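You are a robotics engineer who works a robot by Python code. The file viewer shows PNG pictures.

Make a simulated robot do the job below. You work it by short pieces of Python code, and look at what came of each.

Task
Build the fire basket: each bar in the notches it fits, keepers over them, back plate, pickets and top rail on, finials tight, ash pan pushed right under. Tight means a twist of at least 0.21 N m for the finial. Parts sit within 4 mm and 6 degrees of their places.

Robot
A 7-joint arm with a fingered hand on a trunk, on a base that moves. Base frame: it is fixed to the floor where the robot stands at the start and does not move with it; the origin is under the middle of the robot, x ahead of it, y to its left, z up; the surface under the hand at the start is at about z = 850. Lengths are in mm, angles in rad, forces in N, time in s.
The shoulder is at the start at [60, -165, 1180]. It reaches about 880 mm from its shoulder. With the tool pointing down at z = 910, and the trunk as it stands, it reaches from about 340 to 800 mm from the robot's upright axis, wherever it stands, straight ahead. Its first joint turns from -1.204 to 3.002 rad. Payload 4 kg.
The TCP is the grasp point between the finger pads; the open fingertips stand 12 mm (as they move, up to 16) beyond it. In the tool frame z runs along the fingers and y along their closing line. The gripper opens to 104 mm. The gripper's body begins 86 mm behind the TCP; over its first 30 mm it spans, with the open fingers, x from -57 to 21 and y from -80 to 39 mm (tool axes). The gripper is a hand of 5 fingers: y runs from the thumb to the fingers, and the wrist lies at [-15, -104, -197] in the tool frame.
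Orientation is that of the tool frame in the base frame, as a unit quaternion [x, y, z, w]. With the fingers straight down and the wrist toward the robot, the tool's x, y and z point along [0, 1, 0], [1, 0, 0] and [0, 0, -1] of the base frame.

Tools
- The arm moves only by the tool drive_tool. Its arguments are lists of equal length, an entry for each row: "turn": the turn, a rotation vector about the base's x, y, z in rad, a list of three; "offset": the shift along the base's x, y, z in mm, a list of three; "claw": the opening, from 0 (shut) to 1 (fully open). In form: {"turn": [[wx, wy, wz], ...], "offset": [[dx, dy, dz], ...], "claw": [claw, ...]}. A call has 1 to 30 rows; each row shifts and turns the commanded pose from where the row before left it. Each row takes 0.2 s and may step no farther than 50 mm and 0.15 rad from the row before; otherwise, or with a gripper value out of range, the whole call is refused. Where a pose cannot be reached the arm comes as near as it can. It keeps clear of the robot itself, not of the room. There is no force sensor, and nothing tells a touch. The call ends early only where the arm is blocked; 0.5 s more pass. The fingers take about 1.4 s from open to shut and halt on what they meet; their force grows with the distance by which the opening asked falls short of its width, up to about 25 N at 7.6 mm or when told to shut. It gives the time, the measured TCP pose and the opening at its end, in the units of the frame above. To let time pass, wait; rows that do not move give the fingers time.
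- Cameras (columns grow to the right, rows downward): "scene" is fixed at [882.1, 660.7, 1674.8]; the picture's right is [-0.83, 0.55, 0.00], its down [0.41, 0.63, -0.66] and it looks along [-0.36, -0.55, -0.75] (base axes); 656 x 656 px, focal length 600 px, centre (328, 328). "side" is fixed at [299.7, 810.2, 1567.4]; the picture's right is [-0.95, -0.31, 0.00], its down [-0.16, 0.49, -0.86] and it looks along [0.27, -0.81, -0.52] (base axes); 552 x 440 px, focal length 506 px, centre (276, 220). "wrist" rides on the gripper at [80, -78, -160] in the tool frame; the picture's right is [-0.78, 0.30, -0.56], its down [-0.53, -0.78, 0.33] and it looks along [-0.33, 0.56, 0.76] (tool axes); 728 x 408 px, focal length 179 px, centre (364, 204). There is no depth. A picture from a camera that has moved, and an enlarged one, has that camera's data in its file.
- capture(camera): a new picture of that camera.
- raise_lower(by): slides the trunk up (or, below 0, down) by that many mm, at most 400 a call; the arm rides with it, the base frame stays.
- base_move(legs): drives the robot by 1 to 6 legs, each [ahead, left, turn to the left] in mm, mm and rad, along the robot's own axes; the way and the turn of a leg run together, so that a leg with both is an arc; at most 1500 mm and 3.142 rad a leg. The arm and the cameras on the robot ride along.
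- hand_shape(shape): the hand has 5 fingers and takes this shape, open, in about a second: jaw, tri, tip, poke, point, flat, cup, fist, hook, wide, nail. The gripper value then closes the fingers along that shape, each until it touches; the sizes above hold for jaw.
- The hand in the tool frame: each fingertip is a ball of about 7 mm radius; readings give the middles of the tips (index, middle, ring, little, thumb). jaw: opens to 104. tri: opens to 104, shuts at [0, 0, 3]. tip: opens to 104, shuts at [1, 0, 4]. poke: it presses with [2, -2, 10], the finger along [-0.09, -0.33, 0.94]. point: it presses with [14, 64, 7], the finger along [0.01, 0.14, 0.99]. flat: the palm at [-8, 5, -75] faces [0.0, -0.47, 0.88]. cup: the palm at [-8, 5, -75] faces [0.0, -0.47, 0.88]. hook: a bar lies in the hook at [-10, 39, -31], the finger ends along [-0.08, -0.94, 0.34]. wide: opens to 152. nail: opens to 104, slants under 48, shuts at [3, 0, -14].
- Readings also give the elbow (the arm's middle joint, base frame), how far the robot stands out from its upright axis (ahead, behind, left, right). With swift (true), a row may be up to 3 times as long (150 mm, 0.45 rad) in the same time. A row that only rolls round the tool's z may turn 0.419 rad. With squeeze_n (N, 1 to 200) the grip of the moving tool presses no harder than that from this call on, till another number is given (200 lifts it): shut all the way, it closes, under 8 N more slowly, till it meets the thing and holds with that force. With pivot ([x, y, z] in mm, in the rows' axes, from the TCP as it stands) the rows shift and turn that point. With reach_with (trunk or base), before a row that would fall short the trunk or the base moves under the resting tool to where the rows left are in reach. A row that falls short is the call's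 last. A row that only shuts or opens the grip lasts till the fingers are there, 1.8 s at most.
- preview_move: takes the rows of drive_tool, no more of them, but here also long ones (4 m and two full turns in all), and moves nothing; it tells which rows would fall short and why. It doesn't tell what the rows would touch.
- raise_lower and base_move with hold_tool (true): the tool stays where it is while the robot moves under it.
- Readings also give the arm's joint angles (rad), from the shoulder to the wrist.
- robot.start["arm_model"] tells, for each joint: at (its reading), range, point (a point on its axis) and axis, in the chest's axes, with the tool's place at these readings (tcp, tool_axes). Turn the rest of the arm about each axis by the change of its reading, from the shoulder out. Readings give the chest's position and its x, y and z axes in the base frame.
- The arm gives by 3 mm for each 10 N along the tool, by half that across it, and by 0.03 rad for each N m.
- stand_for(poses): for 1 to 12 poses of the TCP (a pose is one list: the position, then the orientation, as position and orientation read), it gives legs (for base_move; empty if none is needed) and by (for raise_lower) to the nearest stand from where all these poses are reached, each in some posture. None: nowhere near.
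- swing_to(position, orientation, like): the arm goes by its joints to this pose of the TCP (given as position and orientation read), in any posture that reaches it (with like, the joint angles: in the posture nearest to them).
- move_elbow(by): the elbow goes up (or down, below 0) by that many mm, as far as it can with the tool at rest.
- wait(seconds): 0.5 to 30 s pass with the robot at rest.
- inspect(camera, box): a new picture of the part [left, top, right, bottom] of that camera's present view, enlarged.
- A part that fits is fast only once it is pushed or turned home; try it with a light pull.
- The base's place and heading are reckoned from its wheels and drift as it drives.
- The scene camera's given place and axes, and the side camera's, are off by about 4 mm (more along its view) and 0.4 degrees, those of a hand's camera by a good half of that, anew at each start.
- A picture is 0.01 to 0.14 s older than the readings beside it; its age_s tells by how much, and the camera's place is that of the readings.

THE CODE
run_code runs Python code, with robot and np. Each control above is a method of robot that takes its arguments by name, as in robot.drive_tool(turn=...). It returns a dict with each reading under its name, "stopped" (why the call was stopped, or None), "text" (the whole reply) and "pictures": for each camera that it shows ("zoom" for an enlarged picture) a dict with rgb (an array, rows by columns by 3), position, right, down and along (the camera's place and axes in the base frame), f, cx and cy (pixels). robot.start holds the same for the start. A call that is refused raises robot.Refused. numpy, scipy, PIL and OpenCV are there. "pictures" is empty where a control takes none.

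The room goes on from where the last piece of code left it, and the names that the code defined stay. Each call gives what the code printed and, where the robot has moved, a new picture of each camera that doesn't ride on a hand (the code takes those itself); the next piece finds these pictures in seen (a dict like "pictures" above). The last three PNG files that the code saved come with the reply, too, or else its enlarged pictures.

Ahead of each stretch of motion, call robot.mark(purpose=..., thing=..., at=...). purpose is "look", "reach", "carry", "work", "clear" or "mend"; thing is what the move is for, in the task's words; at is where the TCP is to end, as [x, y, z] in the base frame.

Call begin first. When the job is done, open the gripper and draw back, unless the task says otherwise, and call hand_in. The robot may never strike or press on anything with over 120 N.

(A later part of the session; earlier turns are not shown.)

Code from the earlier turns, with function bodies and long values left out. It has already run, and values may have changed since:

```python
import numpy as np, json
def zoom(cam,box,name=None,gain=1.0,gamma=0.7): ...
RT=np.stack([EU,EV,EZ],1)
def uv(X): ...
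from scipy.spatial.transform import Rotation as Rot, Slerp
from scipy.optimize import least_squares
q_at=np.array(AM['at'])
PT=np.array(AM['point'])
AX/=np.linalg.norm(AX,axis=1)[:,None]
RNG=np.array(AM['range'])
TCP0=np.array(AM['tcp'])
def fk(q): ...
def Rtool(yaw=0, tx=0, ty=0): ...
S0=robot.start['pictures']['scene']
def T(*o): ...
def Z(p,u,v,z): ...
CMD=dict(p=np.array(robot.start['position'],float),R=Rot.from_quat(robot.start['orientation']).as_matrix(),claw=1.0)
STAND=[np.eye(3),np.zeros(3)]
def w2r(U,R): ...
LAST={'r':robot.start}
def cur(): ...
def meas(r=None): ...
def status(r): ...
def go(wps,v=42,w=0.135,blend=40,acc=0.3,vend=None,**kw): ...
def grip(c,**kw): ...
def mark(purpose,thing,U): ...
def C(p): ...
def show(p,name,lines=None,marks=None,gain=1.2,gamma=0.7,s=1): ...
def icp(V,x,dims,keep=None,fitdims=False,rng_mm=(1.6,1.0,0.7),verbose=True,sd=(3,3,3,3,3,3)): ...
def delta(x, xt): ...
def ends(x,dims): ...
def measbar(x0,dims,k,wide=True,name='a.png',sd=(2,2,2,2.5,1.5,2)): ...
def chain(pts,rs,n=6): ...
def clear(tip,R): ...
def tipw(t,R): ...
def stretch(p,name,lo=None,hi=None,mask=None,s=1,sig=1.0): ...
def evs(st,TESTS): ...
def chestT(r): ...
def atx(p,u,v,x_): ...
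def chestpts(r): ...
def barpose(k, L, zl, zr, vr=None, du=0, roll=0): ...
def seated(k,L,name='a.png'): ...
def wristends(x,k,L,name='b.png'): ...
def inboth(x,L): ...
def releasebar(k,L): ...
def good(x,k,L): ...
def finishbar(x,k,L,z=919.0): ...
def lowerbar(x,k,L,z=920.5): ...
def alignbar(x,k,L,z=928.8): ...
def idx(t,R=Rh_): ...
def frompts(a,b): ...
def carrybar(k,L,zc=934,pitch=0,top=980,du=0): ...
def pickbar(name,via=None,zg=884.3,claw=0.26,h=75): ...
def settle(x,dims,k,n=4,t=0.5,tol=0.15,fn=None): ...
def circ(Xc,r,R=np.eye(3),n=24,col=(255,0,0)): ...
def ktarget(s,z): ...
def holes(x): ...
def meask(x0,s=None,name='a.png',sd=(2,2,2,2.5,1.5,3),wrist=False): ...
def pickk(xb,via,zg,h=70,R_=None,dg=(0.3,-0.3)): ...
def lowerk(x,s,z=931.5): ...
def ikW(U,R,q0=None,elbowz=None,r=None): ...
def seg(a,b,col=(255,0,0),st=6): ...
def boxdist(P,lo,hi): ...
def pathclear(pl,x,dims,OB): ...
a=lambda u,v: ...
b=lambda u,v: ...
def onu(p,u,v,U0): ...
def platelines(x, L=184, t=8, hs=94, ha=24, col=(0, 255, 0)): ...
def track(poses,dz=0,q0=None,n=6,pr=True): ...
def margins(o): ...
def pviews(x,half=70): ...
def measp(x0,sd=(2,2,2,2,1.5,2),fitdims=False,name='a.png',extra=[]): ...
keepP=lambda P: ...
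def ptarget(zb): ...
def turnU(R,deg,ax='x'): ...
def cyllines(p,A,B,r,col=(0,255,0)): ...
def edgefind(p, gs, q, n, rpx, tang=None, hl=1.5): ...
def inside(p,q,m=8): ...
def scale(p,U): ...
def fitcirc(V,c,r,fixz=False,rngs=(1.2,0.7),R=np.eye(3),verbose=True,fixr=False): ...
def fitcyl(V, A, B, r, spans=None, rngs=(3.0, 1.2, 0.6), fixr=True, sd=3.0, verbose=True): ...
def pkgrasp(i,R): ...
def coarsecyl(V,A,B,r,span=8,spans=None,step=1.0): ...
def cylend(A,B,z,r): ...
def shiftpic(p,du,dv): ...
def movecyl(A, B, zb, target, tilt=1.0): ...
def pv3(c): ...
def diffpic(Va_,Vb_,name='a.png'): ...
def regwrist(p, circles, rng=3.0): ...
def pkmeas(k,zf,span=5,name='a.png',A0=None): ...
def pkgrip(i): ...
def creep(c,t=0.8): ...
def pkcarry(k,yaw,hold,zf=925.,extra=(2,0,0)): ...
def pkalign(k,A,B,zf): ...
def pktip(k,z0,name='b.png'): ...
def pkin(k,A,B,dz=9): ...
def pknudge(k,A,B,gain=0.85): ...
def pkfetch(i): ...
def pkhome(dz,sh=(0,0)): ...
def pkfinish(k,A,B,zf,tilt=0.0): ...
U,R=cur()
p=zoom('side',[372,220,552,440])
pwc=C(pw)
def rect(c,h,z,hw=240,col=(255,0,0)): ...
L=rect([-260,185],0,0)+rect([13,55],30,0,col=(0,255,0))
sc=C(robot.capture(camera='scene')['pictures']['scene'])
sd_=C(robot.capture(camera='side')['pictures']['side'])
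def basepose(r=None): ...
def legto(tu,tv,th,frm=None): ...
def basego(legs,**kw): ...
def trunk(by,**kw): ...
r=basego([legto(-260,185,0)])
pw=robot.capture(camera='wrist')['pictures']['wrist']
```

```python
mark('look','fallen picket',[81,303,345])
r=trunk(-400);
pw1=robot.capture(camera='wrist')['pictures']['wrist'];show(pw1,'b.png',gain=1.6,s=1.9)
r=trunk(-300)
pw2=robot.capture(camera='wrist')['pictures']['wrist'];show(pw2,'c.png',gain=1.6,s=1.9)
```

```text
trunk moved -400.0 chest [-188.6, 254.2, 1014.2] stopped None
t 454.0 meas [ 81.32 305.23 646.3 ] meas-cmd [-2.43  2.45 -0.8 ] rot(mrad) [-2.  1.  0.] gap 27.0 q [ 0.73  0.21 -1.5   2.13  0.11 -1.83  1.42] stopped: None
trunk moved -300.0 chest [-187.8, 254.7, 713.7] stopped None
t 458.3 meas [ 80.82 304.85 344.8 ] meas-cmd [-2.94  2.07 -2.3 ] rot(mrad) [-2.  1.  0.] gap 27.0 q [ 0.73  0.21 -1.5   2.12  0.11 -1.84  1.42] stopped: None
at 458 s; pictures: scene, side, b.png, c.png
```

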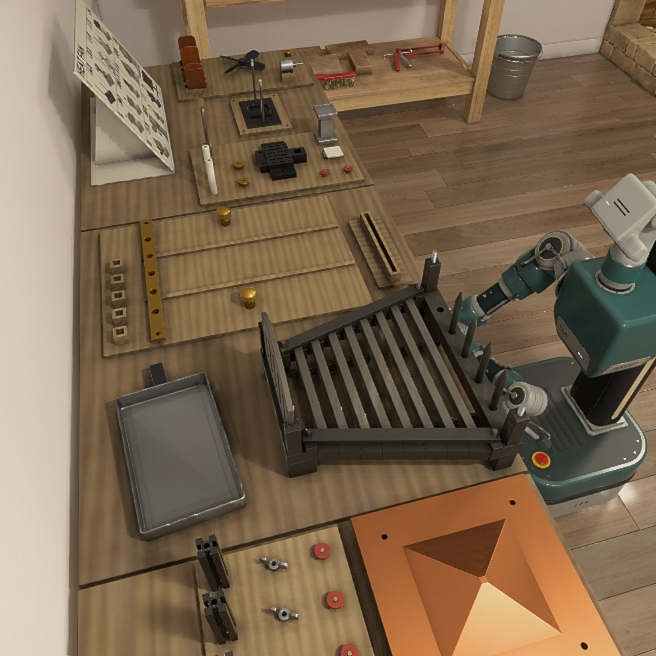

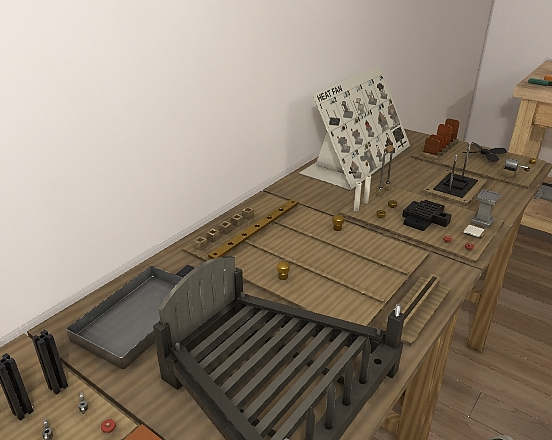

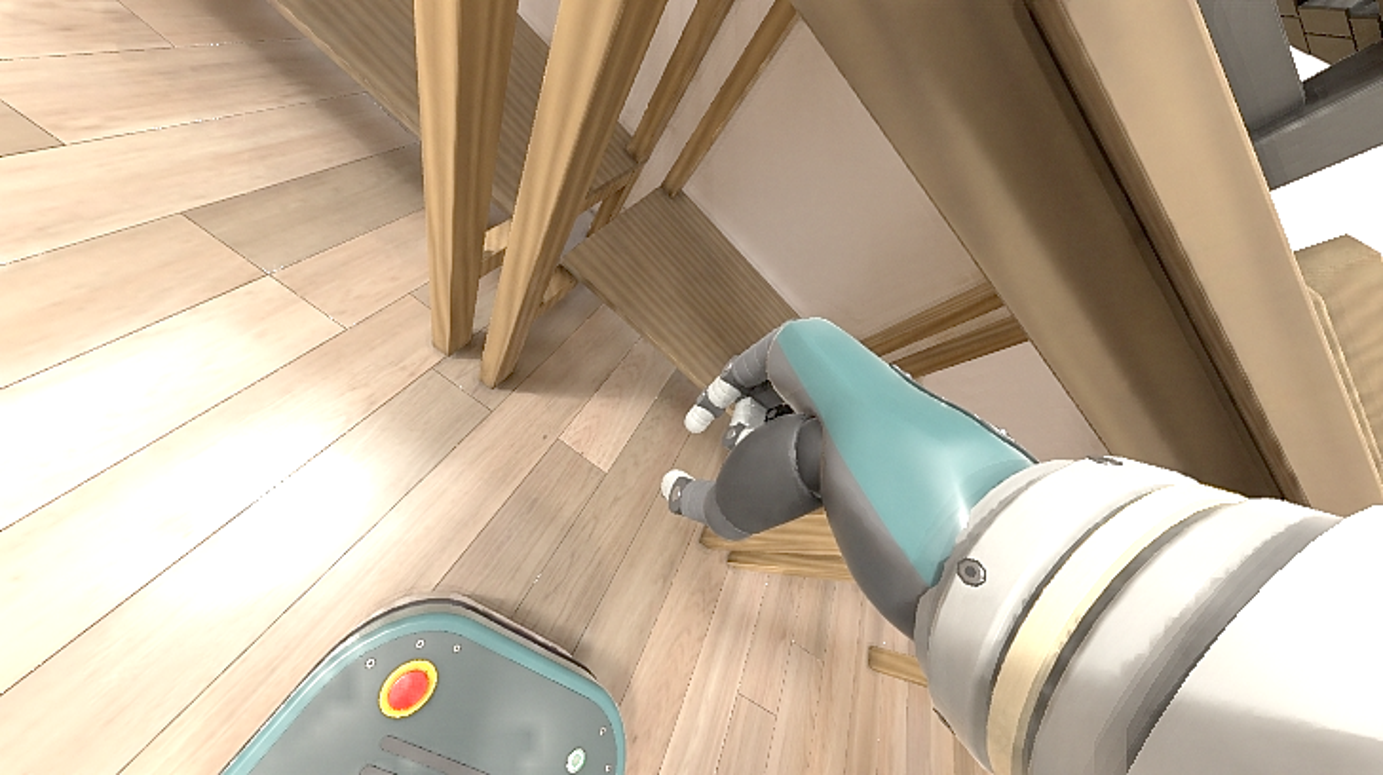

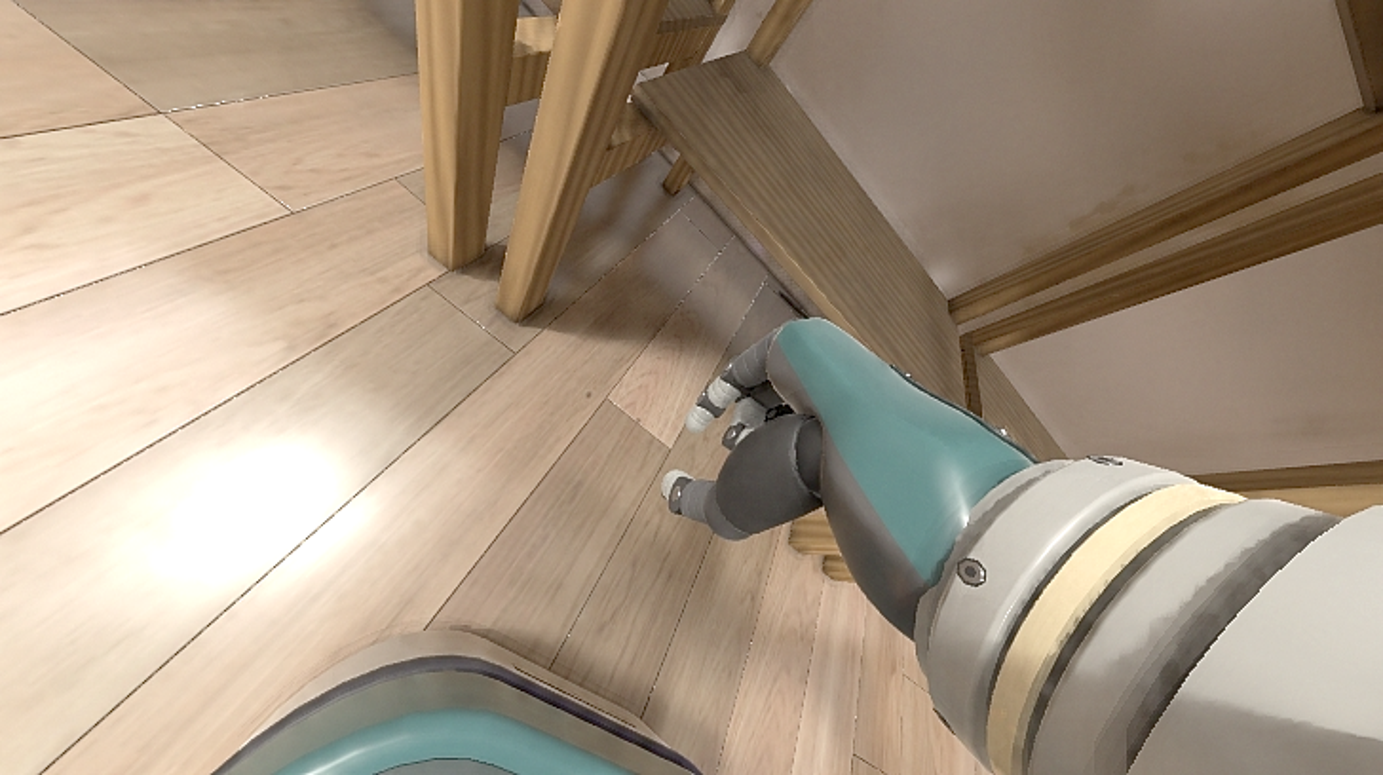

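```python
pz=zoom('wrist',[356,120,478,188]);show(pz,'a.png',gain=3.0,s=1.8)
a=lambda u,v:(pw1,u/1.9,v/1.9);b=lambda u,v:(pw2,u/1.9,v/1.9)
print('shelf front left top',T(a(563,258),b(639,84)),'bottom',T(a(560,266),b(632,100)))
print('shelf rear left',T(a(662,188),b(746,52)),T(a(680,195),b(770,66)))
print('leg foot',T(a(492,389),b(519,323)),Z(*b(497,310),0),Z(*b(545,305),0))
print('rear leg foot',Z(*b(670,196),0),'rod',Z(*b(779,290),6),Z(*b(805,314),6))
print('wall line',Z(*b(700,200),0),Z(*b(765,268),0))
print(uv(C(pw2)['position']))
```

```text
shelf front left top [409.   532.97 299.  ] bottom [402.34 530.11 285.02]
shelf rear left [777.8  530.75 295.97] [797.42 489.52 306.17]
leg foot [247.54 495.42  16.44] [251.29 529.19   0.  ] [311.36 492.93   0.  ]
rear leg foot [775.41 503.99  -0.  ] rod [837.08 139.15   6.  ] [851.89  32.25   6.  ]
wall line [862.1  451.44   0.  ] [871.29 204.57   0.  ]
[ -7.62 374.14 500.16]
at 458 s; pictures: a.png
```

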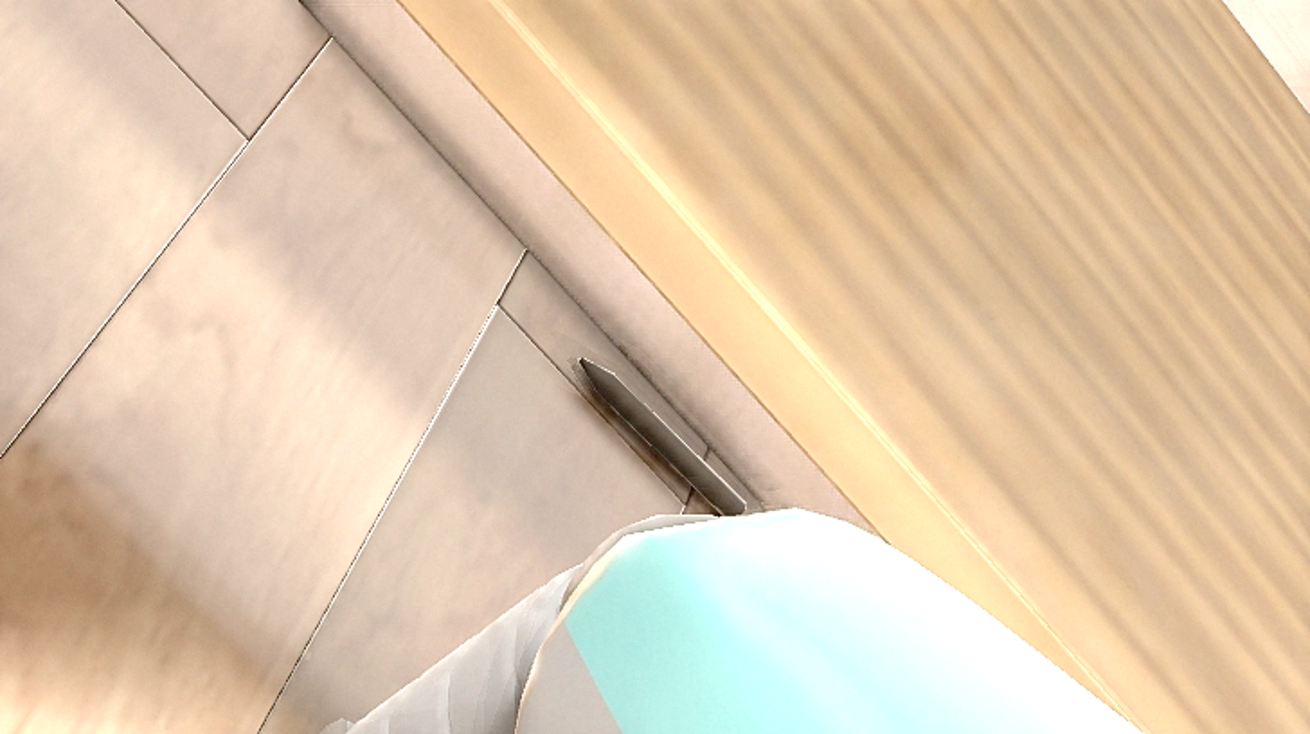

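```python
z_=lambda u,v,z:Z(pz,u/1.8,v/1.8,z)
print('point',z_(581,360,6),'foot',z_(737,509,6),'skirting',z_(331,38,0),z_(526,250,0),z_(708,448,0))
sh=np.array(PT);print('PT',sh.round(0),'upper',np.linalg.norm(sh[3]-sh[1]).round(1),np.linalg.norm(sh[3]-sh[2]).round(1),'fore',np.linalg.norm(sh[5]-sh[3]).round(1),'AX',np.array(AX).round(2),'q_at',q_at,'TCP0',TCP0)
print('estop',T((pw,423/1.9,619/1.9),a(408,688)),'green',T((pw,520/1.9,666/1.9),a(576,760)))
ps=zoom('scene',[460,150,656,346]);show(ps,'a.png',gain=1.4,s=1.5)
ps2=zoom('scene',[476,340,656,520]);show(ps2,'b.png',gain=1.6,s=1.5)
pz2=zoom('wrist',[300,0,480,101]);show(pz2,'c.png',gain=2.0,s=1.8)
print(LAST['r']['text'])
```

```text
point [833.25 136.89   6.  ] foot [845.63  22.25   6.  ] skirting [874.5 326.8   0. ] [874.86 187.44   0.  ] [875.14  47.44   0.  ]
PT [[  58.  -94.    0.]
 [  58. -164.    0.]
 [ 138. -165.   63.]
 [ 321. -146.  215.]
 [ 280.  -50.  220.]
 [ 167.  135.  203.]
 [ 200.  135.  159.]] upper 340.5 238.8 fore 320.6 AX [[ 0.   -1.    0.  ]
 [ 0.62 -0.   -0.78]
 [ 0.78 -0.    0.62]
 [-0.59 -0.29  0.75]
 [-0.52  0.85 -0.08]
 [ 0.7   0.48  0.53]
 [ 0.6  -0.   -0.8 ]] q_at [ 2.24  0.   -1.27  2.05  1.73 -1.83  2.07] TCP0 [271.5 149.6   6.2]
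estop [-137.19  295.48  243.08] green [-133.57   73.67  242.69]
clock: 458.3
position: [173.6, 263.3, 344.8]
orientation: [0.765, 0.644, -0.001, 0.0]
finger_gap: 27.0
shape: tip
fingertips: [[0.2, 20.2, 3.9], [-8.7, -4.5, -49.1], [-24.6, -7.4, -55.1], [-36.1, -9.8, -62.2], [-0.2, -20.3, 2.7]]
joint angles: [0.726, 0.211, -1.497, 2.124, 0.11, -1.836, 1.422]
elbow: [15.5, -38.6, 462.6]
trunk travel left (down, up): [-208.0, 702.0]
robot x, y, heading: [-188.1, 256.3, -0.312]
stands out: [388.0, 240.0, 240.0, 282.0]
chest position: [-187.8, 254.7, 713.7]
chest axes: [[0.9517, -0.307, -0.0018], [0.307, 0.9517, 0.001], [0.0014, -0.0015, 1.0]]
at 458 s; pictures: a.png, b.png, c.png
```

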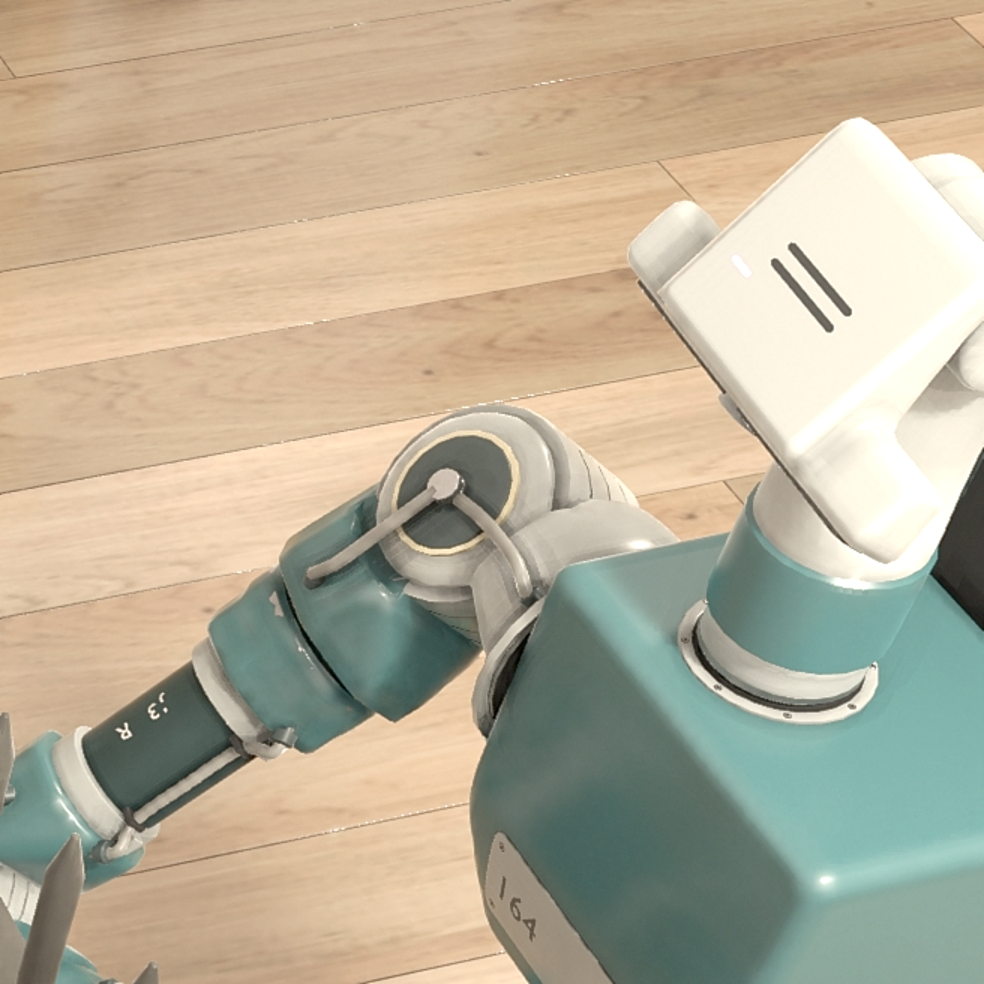

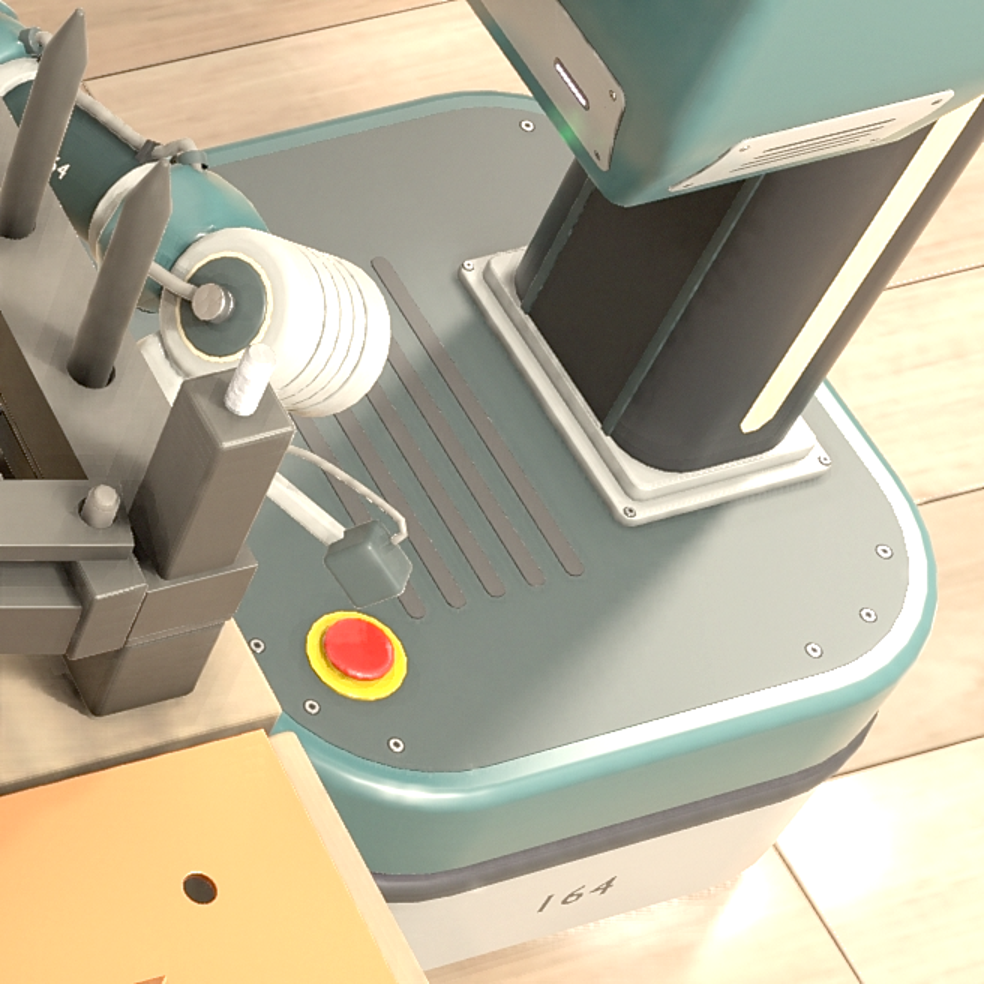

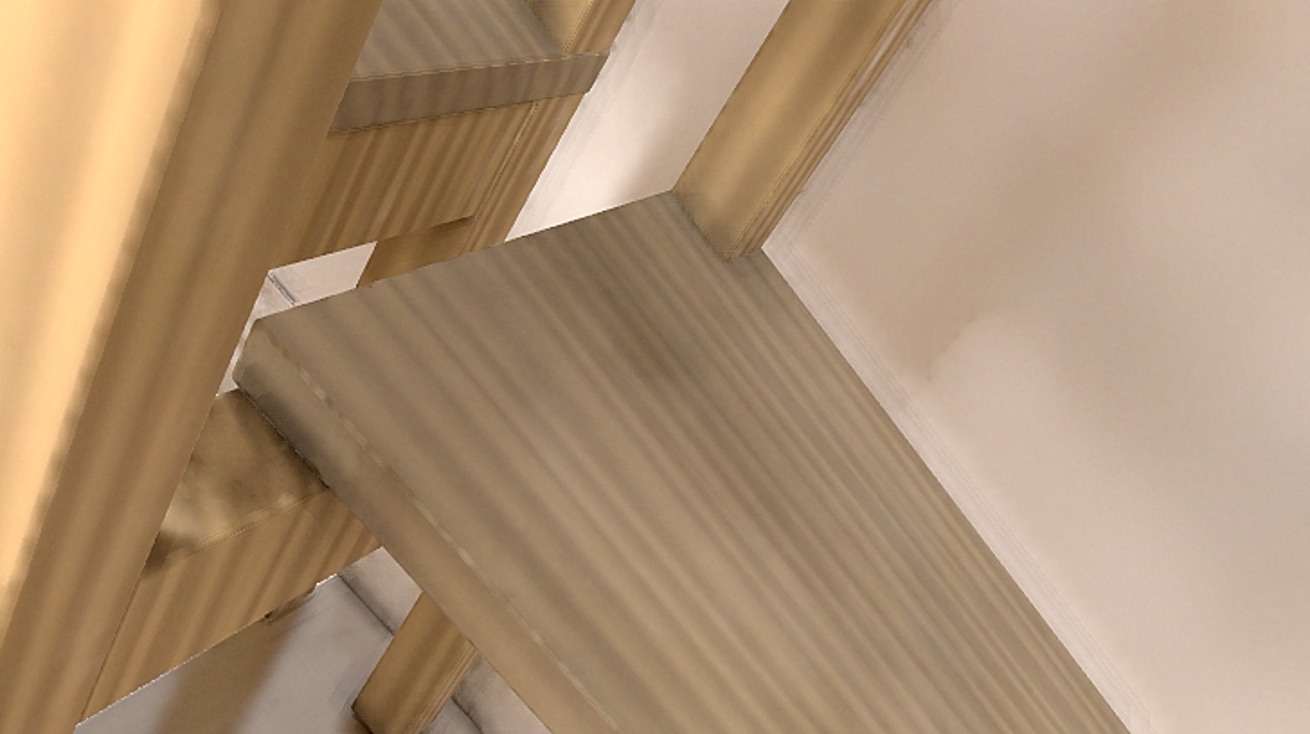

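```python
bp=basepose()
def torobot(U): 
    d=np.array(U,float)-[bp[0],bp[1],0];return Rot.from_euler('z',-bp[2],degrees=True).apply(d)
from scipy.optimize import brentq
def sym(p,s,q1,q2):
    f=lambda z:torobot(Z(p,q1[0]/s,q1[1]/s,z))[1]+torobot(Z(p,q2[0]/s,q2[1]/s,z))[1]
    z=brentq(f,0,1500);return torobot(Z(p,q1[0]/s,q1[1]/s,z)).round(0),torobot(Z(p,q2[0]/s,q2[1]/s,z)).round(0)
print('chest z',LAST['r']['chest position'][2])
print('chest top front',sym(ps,1.5,(565,570),(822,880)))
print('neck base',sym(ps,1.5,(778,662),(778,662)))
print('head top front',sym(ps,1.5,(670,295),(790,455)),'head top rear',sym(ps,1.5,(856,120),(984,265)))
print('head visor',sym(ps,1.5,(632,255),(880,555)))
print('mast plate',sym(ps2,1.5,(468,266),(629,512)),torobot(Z(ps2,825/1.5,459/1.5,250)))
for q in((884,551),(868,615),(814,650),(396,745),(311,707),(257,645),(527,125)): print('screw',torobot(Z(ps2,q[0]/1.5,q[1]/1.5,238)).round(0))
for q in((650,765),(935,590),(350,110),(380,800)): print('rim',torobot(Z(ps2,q[0]/1.5,q[1]/1.5,225)).round(0))
# apron: lower front edge seen in the picture from the middle height
for q in((800,15),(960,240),(1100,440)): print('apron lower edge if u=256',onu(pw1,q[0]/1.9,q[1]/1.9,256).round(0),' u=281',onu(pw1,q[0]/1.9,q[1]/1.9,281).round(0))
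print('top underside edge',onu(pw1,1140/1.9,180/1.9,222).round(0),onu(pw1,1040/1.9,10/1.9,222).round(0))
print('right legs',Z(*b(790,549),0),Z(*b(822,556),0),Z(*a(700,543),0),Z(*a(712,549),0),Z(*a(727,562),0))
```

```text
chest z 713.7
chest top front (array([ 92., -97., 760.]), array([ 90.,  97., 760.]))
neck base (array([ 57.,  -0., 785.]), array([ 57.,  -0., 785.]))
head top front (array([145., -47., 960.]), array([155.,  47., 960.])) head top rear (array([  97.,  -44., 1032.]), array([ 106.,   44., 1032.]))
head visor (array([130., -90., 945.]), array([140.,  90., 945.]))
mast plate (array([-36., -78., 256.]), array([-36.,  78., 256.])) [-152.72   75.    250.  ]
screw [-158.  125.  238.]
screw [-129.  154.  238.]
screw [-92. 164. 238.]
screw [131. 154. 238.]
screw [161. 125. 238.]
screw [170.  87. 238.]
screw [-130. -165.  238.]
rim [ 12. 191. 225.]
rim [-179.  146.  225.]
rim [ -48. -209.  225.]
rim [146. 172. 225.]
apron lower edge if u=256 [256. 415. 760.]  u=281 [281. 419. 756.]
apron lower edge if u=256 [256. 258. 761.]  u=281 [281. 247. 757.]
apron lower edge if u=256 [256.  49. 761.]  u=281 [281.  18. 757.]
top underside edge [222. 256. 825.] [222. 340. 822.]
right legs [ 247.46 -128.16    0.  ] [ 280.63 -217.      0.  ] [ 250.95 -124.03    0.  ] [ 257.   -165.06    0.  ] [ 252.96 -224.09    0.  ]
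at 458 s; pictures: none, as the robot has not moved
```

```python
ROOM={'shelf':([403,-165,280],[840,533,301]),'strR':([256,-170,215],[835,-122,282]),'strL':([256,490,215],[835,535,282]),'legR':([246,-230,0],[312,-121,825]),'legL':([246,490,0],[312,660,825]),
 'legBR':([772,-230,0],[835,-121,825]),'legBL':([772,490,0],[835,660,825]),'apron':([256,-900,755],[290,1300,825]),'slab':([222,-900,820],[872,1300,852]),'skirt':([875,-900,0],[1000,1300,110]),'wall':([890,-900,0],[1000,1300,2000]),'floor':([-2000,-2000,-100],[2000,2000,0])}
def sdbox(P,lo,hi):
    lo=np.array(lo,float);hi=np.array(hi,float);d=np.abs(P-(lo+hi)/2)-(hi-lo)/2
    return np.linalg.norm(np.maximum(d,0),axis=-1)+np.minimum(d.max(-1),0)
def armW(q,b,c):
    # b: base u,v,heading; c: chest height -> TCP, tool axes, joint points in table axes
    Rb=Rot.from_euler('z',b[2],degrees=True).as_matrix();P,Rq,pts=fk(q);o=np.array([b[0],b[1],c])
    return Rb@P+o,Rb@Rq,pts@Rb.T+o
WR=np.array([-15,-104,-197.])
def spheres(q,b,c):
    P,Rq,pts=armW(q,b,c);S_,E_,W_=pts[1],pts[3],P+Rq@WR;t=np.linspace(0,1,13)[:,None]
    hand=P+np.array([WR+(np.array([-15,-20,-110])-WR)*f for f in(0.33,0.66,1)]+[[-15,15,-85]])@Rq.T
    return {'upper':(S_+t*(E_-S_),50),'elbow':(E_[None],58),'fore':(E_+t*(W_-E_),48),'wrist':(W_[None],62),'hand':(hand,42),'cam':((P+Rq@[84,-82,-168])[None],30)},P,Rq
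def sdbase(P,b,hw=240,rc=150,top=248):
    L=(P-[b[0],b[1],0])@Rot.from_euler('z',b[2],degrees=True).as_matrix();d=np.abs(L[:,:2])-(hw-rc)
    r=np.linalg.norm(np.maximum(d,0),axis=1)+np.minimum(d.max(1),0)-rc;h=L[:,2]-top
    return np.hypot(np.maximum(r,0),np.maximum(h,0))+np.minimum(np.maximum(r,h),0)
def clearances(q,b,c):
    Sx,P,Rq=spheres(q,b,c);out={}
    for k,(X,r) in Sx.items():
        for o,(lo,hi) in ROOM.items(): out[k+'-'+o]=sdbox(X,lo,hi).min()-r
        out[k+'-base']=sdbase(X,b).min()-r
    Rb=Rot.from_euler('z',b[2],degrees=True).as_matrix()
    head=np.array([[a,l,z] for a in(40,160) for l in(-95,95) for z in(c+180,c+260,c+330)]+[[a,l,z] for a in(-150,-40) for l in(-75,75) for z in(780,835)]+[[a,l,c+75] for a in(-40,100) for l in(-105,105)])@Rb.T+[b[0],b[1],0]
    for o in('apron','slab','legR','legL'): out['body-'+o]=sdbox(head,*ROOM[o]).min()
    for o in('legR','legL'):
        lo,hi=ROOM[o];X=np.array([[u,v,100] for u in(lo[0],hi[0]) for v in(lo[1],hi[1])]);out['base-'+o]=sdbase(X,b,rc=110).min()
    return out,P,Rq
def worst(out,n=6): return {k:round(float(v)) for k,v in sorted(out.items(),key=lambda a:a[1])[:n]}
def solvestand(U,Rt,seeds=12,b0=None,fixb=False,seed=0,cmin=506,q0=None):
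    rng=np.random.default_rng(seed);res=[]
    for s_ in range(seeds):
        bb=np.array(b0,float) if b0 is not None else np.array([rng.uniform(-30,60),rng.uniform(120,260),rng.uniform(0,100)])
        qq=np.array([rng.uniform(-.3,.6),rng.uniform(0,.6),rng.uniform(-1.5,1.5),1.1,rng.uniform(-2,2),rng.uniform(-1.5,1.5),rng.uniform(-2,2)]) if q0 is None else np.array(q0)
        def f(y):
            b=bb if fixb else y[7:10];out,P,Rq=clearances(y[:7],b,y[10]);d=np.array(list(out.values()));jm=np.minimum(y[:7]-RNG[:,0],RNG[:,1]-y[:7])
            return np.r_[(P-U)*3,Rot.from_matrix(Rq@Rt.T).as_rotvec()*600,np.maximum(45-d,0)*0.5,np.maximum(0.25-jm,0)*60,max(0.55-abs(y[5]),0)*60]
        s=least_squares(f,np.r_[qq,bb,cmin+1],bounds=(np.r_[RNG[:,0],-400,-200,-60,cmin],np.r_[RNG[:,1],300,600,150,1400]),x_scale=np.r_[np.ones(7)*.01,3,3,.5,3],max_nfev=60)
        y=s.x.copy()
        if fixb: y[7:10]=bb
        res.append((s.cost,y))
    res.sort(key=lambda a:a[0]);return res
def report(res,U,n=3):
    for cst,y in res[:n]:
        out,P,Rq=clearances(y[:7],y[7:10],y[10]);print('cost %.0f'%cst,'q',y[:7].round(2),'base',y[7:].round(0),'err %.1f'%np.linalg.norm(P-U),worst(out))
RtT=lambda yaw,tx,ty:RT.T@Rtool(yaw,tx,ty)
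import time;t0=time.time()
Rt=RtT(6,-10,0);U=np.array([848,132,1.])-Rt@[14,64,7];print('point',U);resP=solvestand(U,Rt,10);report(resP,U);print(time.time()-t0)
Rt=RtT(20,-5,-42);U=np.array([836,112,7.5])-Rt@[2,0,-15];print('nail',U,U+Rt@WR);resN=solvestand(U,Rt,10);report(resN,U)
```

```text
point [785.57 111.36  -3.22]
cost 128 q [-0.03  0.52  1.09  1.03  0.36 -0.67 -0.14] base [-11. 161.  67. 506.] err 0.5 {'fore-shelf': 23, 'upper-base': 25, 'elbow-shelf': 35, 'hand-floor': 41, 'upper-shelf': 42, 'wrist-shelf': 45}
cost 128 q [-0.04  0.52  1.06  1.04  0.37 -0.67 -0.14] base [ -9. 167.  66. 506.] err 0.4 {'fore-shelf': 23, 'upper-base': 25, 'elbow-shelf': 35, 'hand-floor': 41, 'upper-shelf': 42, 'wrist-shelf': 45}
cost 128 q [-0.04  0.52  1.04  1.04  0.39 -0.67 -0.14] base [ -7. 175.  65. 506.] err 0.4 {'fore-shelf': 23, 'upper-base': 25, 'elbow-shelf': 35, 'hand-floor': 41, 'upper-shelf': 42, 'wrist-shelf': 45}
4.703348398208618
nail [840.74 101.46  -2.27] [689.3  174.76 144.51]
cost 806 q [-0.01  0.47  1.31  0.96 -0.5  -0.53 -0.16] base [ 29. 172.  79. 506.] err 3.3 {'hand-skirt': 4, 'upper-shelf': 13, 'upper-base': 16, 'elbow-shelf': 17, 'hand-wall': 19, 'fore-shelf': 25}
cost 806 q [-0.01  0.47  1.31  0.96 -0.5  -0.53 -0.16] base [ 29. 173.  79. 506.] err 3.3 {'hand-skirt': 4, 'upper-shelf': 13, 'upper-base': 16, 'elbow-shelf': 16, 'hand-wall': 19, 'fore-shelf': 25}
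cost 806 q [-0.    0.47  1.3   0.96 -0.49 -0.53 -0.16] base [ 29. 174.  79. 506.] err 3.3 {'hand-skirt': 4, 'upper-shelf': 13, 'upper-base': 16, 'elbow-shelf': 16, 'hand-wall': 19, 'fore-shelf': 25}
at 458 s; pictures: none, as the robot has not moved
```

```python
def trackW(q,states,n=8,pr=True):
    # states: (U,Rt,base,chest); least joint change at each step
    out=[];q=np.array(q,float)
    for (U0,R0w,b0,c0),(U1,R1w,b1,c1) in zip(states[:-1],states[1:]):
        rv=Rot.from_matrix(R1w@R0w.T).as_rotvec();wmin={};err=0;jm=9;q6=9
        for f in np.linspace(0,1,n+1)[1:]:
            U=np.array(U0)+(np.array(U1)-U0)*f;Rw=Rot.from_rotvec(rv*f).as_matrix()@R0w;b=np.array(b0)+(np.array(b1)-b0)*f;c=c0+(c1-c0)*f;qq=q.copy()
            def g(q):
                P,Rq,pts=armW(q,b,c);return np.r_[P-U,Rot.from_matrix(Rq@Rw.T).as_rotvec()*300,(q-qq)*0.5]
            s=least_squares(g,np.clip(q,RNG[:,0]+.031,RNG[:,1]-.031),bounds=(RNG[:,0]+.03,RNG[:,1]-.03));q=s.x;err=max(err,np.linalg.norm(s.fun[:6]))
            for k,v in clearances(q,b,c)[0].items(): wmin[k]=min(wmin.get(k,1e9),v)
            jm=min(jm,np.minimum(q-RNG[:,0],RNG[:,1]-q).min());q6=min(q6,abs(q[5]))
        out.append(q.copy())
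        if pr: print(np.round(U1),'q',q.round(2),'err %.1f jm %.2f |q6| %.2f'%(err,jm,q6),'elbow',armW(q,b1,c1)[2][3].round(0),worst(wmin,4))
    return out
def stateNow():
    r=LAST['r'];U,R=cur();return (U,RT.T@R,basepose(),r['chest position'][2])
qn=np.array(LAST['r']['joint angles']);s0=stateNow();print(armW(qn,s0[2],s0[3])[0],meas()[0])
Rpt=RtT(6,-10,0);bE=np.array([-480,165,66.]);bF=np.array([-10,165,66.])
UF=np.array([848,132,1.])-Rpt@[14,64,7];UE=UF+[-470,0,14]
o=trackW(qn,[s0,(s0[0],s0[1],bE,s0[3]),(s0[0]-[0,0,206],s0[1],bE,s0[3]-206),([220,160,60],RtT(6,-5,0),bE,507.7),(UE,Rpt,bE,507.7),(UF+[0,0,14],Rpt,bF,507.7),(UF,Rpt,bF,507.7)],n=14)
```

```text
[ 79.8  307.13 346.4 ] [ 80.82 304.85 344.8 ]
[ 84. 303. 347.] q [ 0.44  1.67 -1.11  2.13  0.52 -1.1   1.97] err 0.0 jm 0.19 |q6| 1.10 elbow [  5.  14. 733.] {'elbow-legR': 169, 'elbow-slab': 176, 'upper-legR': 177, 'fore-legR': 179}
[ 84. 303. 141.] q [ 0.44  1.67 -1.11  2.13  0.52 -1.1   1.97] err 0.0 jm 0.39 |q6| 1.10 elbow [  5.  14. 527.] {'wrist-base': 157, 'fore-base': 171, 'elbow-slab': 182, 'hand-floor': 184}
[220 160  60] q [ 0.32  1.68 -1.4   1.62  0.13 -0.56  2.35] err 0.0 jm 0.41 |q6| 0.56 elbow [  3.  10. 527.] {'hand-floor': 104, 'wrist-base': 161, 'fore-base': 175, 'hand-shelf': 178}
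[316. 111.  11.] q [ 0.27  1.45 -1.42  1.07 -0.21 -0.31  2.68] err 0.0 jm 0.33 |q6| 0.31 elbow [  8.  32. 452.] {'hand-floor': 55, 'wrist-floor': 125, 'cam-floor': 132, 'fore-floor': 139}
[786. 111.  11.] q [ 0.27  1.45 -1.42  1.07 -0.21 -0.31  2.68] err 0.0 jm 0.33 |q6| 0.31 elbow [478.  32. 452.] {'fore-shelf': -52, 'wrist-shelf': 31, 'hand-skirt': 46, 'hand-floor': 55}
[786. 111.  -3.] q [ 0.26  1.41 -1.41  1.02 -0.25 -0.3   2.71] err 0.0 jm 0.29 |q6| 0.30 elbow [476.  36. 438.] {'fore-shelf': -58, 'wrist-shelf': 32, 'hand-floor': 41, 'hand-skirt': 46}
at 458 s; pictures: none, as the robot has not moved
```

```python
bE=np.array([-540,165,66.]);UE=UF+[-530,0,16]
qs=resP[1][1][:7].copy()
def ikb(U,Rw,b,c,q0,ez=None):
    def g(q):
        P,Rq,pts=armW(q,b,c);return np.r_[P-U,Rot.from_matrix(Rq@Rw.T).as_rotvec()*300,(q-q0)*0.5]
    return least_squares(g,q0,bounds=(RNG[:,0],RNG[:,1])).x
qs=ikb(UF+[0,0,16],Rpt,bF,507.7,qs);print(qs,worst(clearances(qs,bF,507.7)[0]))
wm={}
for f in np.linspace(0,1,41):
    q=qn+(qs-qn)*f;out,P,Rq=clearances(q,bE,713.7)
    for k,v in out.items(): wm[k]=min(wm.get(k,1e9),v)
    if round(f*40)%5==0: print(round(f,2),P.round(0))
print(worst(wm));print(legto(*bE))
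```

```text
[-0.03  0.52  1.06  1.08  0.35 -0.71 -0.12] {'fore-shelf': 19, 'upper-base': 26, 'wrist-shelf': 29, 'elbow-shelf': 35, 'upper-shelf': 42, 'hand-skirt': 46}
0.0 [-511.  525.  346.]
0.12 [-456.  596.  352.]
0.25 [-363.  645.  346.]
0.38 [-242.  658.  328.]
0.5 [-109.  628.  301.]
0.62 [ 22. 551. 270.]
0.75 [134. 432. 243.]
0.88 [214. 280. 224.]
1.0 [256. 111. 219.]
{'hand-legL': 75, 'hand-strL': 90, 'hand-shelf': 104, 'elbow-base': 125, 'upper-base': 133, 'fore-base': 135}
[-257.74688378128434, 146.60591589318446, 1.1401587300713094]
at 458 s; pictures: none, as the robot has not moved
```

```python
bE=np.array([-580,165,66.]);mark('mend','fallen picket',UF)
r=basego([legto(*bE)])
r=robot.hand_shape(shape='point');LAST['r']=r;CMD['claw']=1.0;print(r['fingertips'])
b=basepose();Ue,Re,_=armW(qs,b,r['chest position'][2]);print(Ue)
p_,R_=w2r(Ue,RT@Re)
r=robot.swing_to(position=p_.tolist(),orientation=Rot.from_matrix(R_).as_quat().tolist(),like=qs.tolist());LAST['r']=r;CMD['p']=p_;CMD['R']=R_;status(r);print(r['text'])
pw=robot.capture(camera='wrist')['pictures']['wrist'];show(pw,'c.png',gain=1.8,s=1.9)
```

```text
base [-585.29  163.39   64.9 ] stopped None
t 461.6 meas [-548.57  526.43  344.4 ] meas-cmd [-4.95  1.58 -2.7 ] rot(mrad) [-2. -2.  4.] gap 27.0 q [ 0.72  0.21 -1.5   2.12  0.11 -1.83  1.42] stopped: None
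[[13.6, 64.7, -0.6], [-9.1, -7.2, -55.5], [-25.3, -11.8, -57.0], [-36.7, -10.1, -62.5], [19.0, 33.2, -26.9]]
[209.02  94.49 217.58]
t 468.5 meas [208.71  95.67 217.1 ] meas-cmd [-0.31  1.18 -0.48] rot(mrad) [-4.  1. -1.] gap 96.0 q [-0.04  0.51  1.06  1.1   0.35 -0.72 -0.11] stopped: None
clock: 468.5
position: [228.3, 24.3, 217.1]
orientation: [0.783, 0.615, 0.052, 0.069]
finger_gap: 96.0
shape: point
fingertips: [[12.9, 62.0, -0.1], [-8.1, -7.9, -57.4], [-24.8, -10.0, -62.7], [-36.5, -10.4, -66.6], [17.7, 31.1, -26.9]]
joint angles: [-0.044, 0.51, 1.063, 1.105, 0.354, -0.717, -0.106]
elbow: [-211.2, 147.1, 425.9]
trunk travel left (down, up): [-208.0, 702.0]
robot x, y, heading: [-503.0, 341.1, 0.809]
stands out: [324.0, 240.0, 240.0, 808.0]
chest position: [-499.7, 340.3, 714.0]
chest axes: [[0.6879, 0.7258, -0.0005], [-0.7258, 0.6879, 0.0041], [0.0034, -0.0024, 1.0]]
at 469 s; pictures: scene, side, c.png
```

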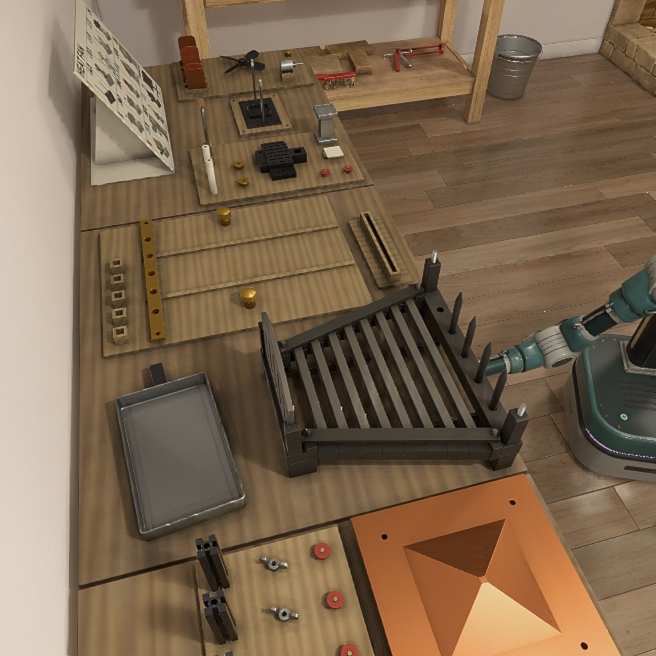

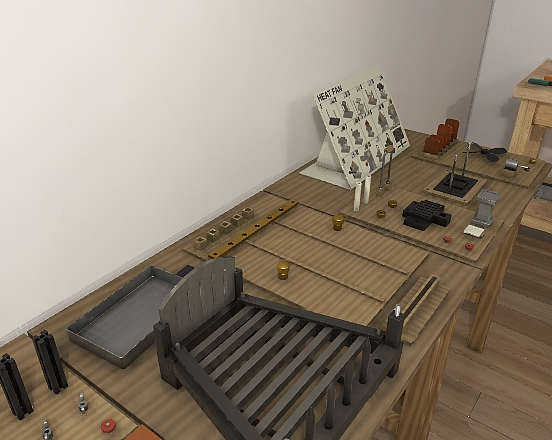

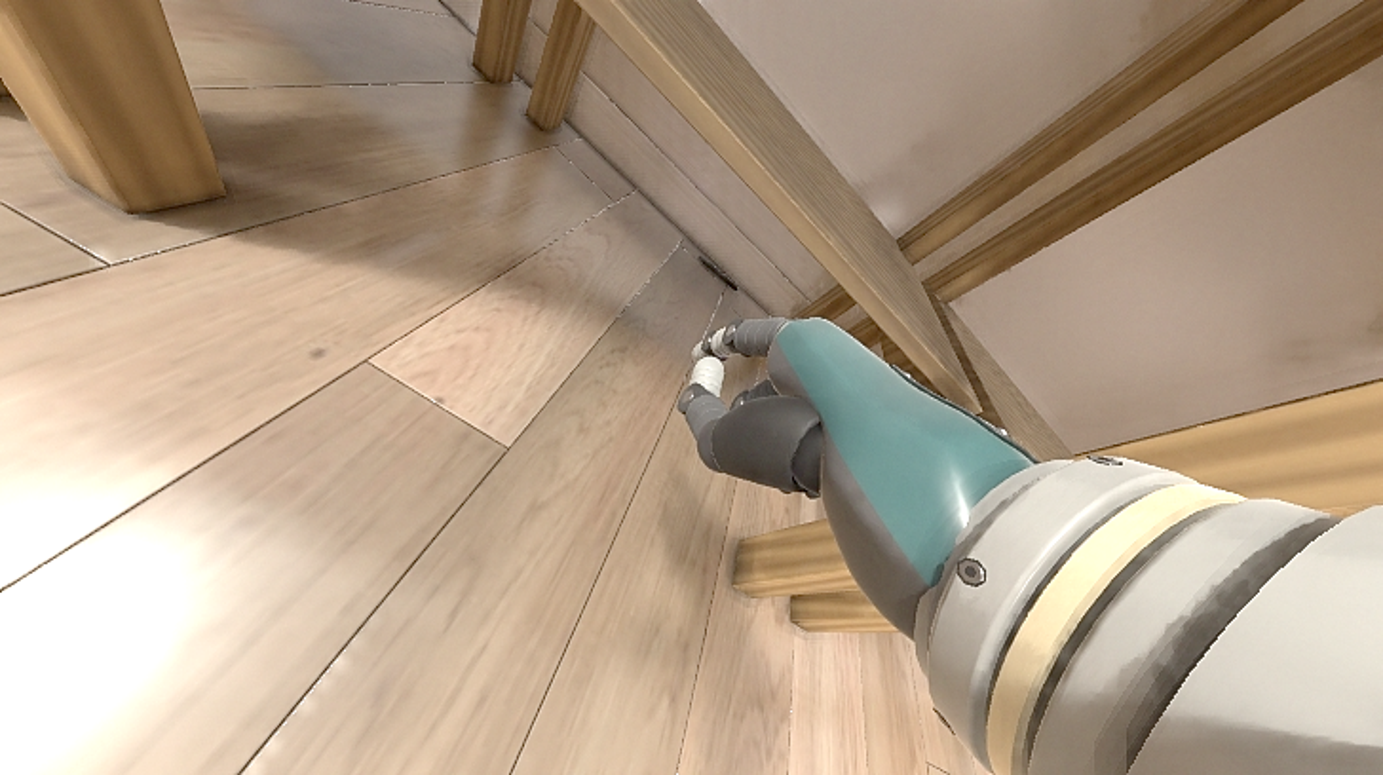

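```python
Sa=zoom('wrist',[290,0,530,135]);pwA=pw
r=trunk(-204)
pwB=robot.capture(camera='wrist')['pictures']['wrist']
def shelflines(u=405,z0=282,z1=300): return seg([u,-120,z0],[u,490,z0],(255,0,0),10)+seg([u,-120,z1],[u,490,z1],(0,0,255),10)+seg([875,-120,0],[875,490,0],(0,255,0),15)
show(C(Sa),'a.png',shelflines(),gain=1.8,s=1.8);show(C(pwB),'b.png',shelflines(),gain=2.2,s=1.9)
print(uv(C(pwA)['position']),uv(C(pwB)['position']))
```

```text
trunk moved -204.0 chest [-501.2, 340.6, 509.1] stopped None
t 471.6 meas [209.    94.18  14.5 ] meas-cmd [-0.02 -0.31  0.92] rot(mrad) [-4.  1. -1.] gap 96.0 q [-0.04  0.51  1.06  1.1   0.35 -0.72 -0.1 ] stopped: None
[ 99.12 168.32 355.26] [ 98.87 166.23 151.46]
at 472 s; pictures: scene, side, a.png, b.png
```

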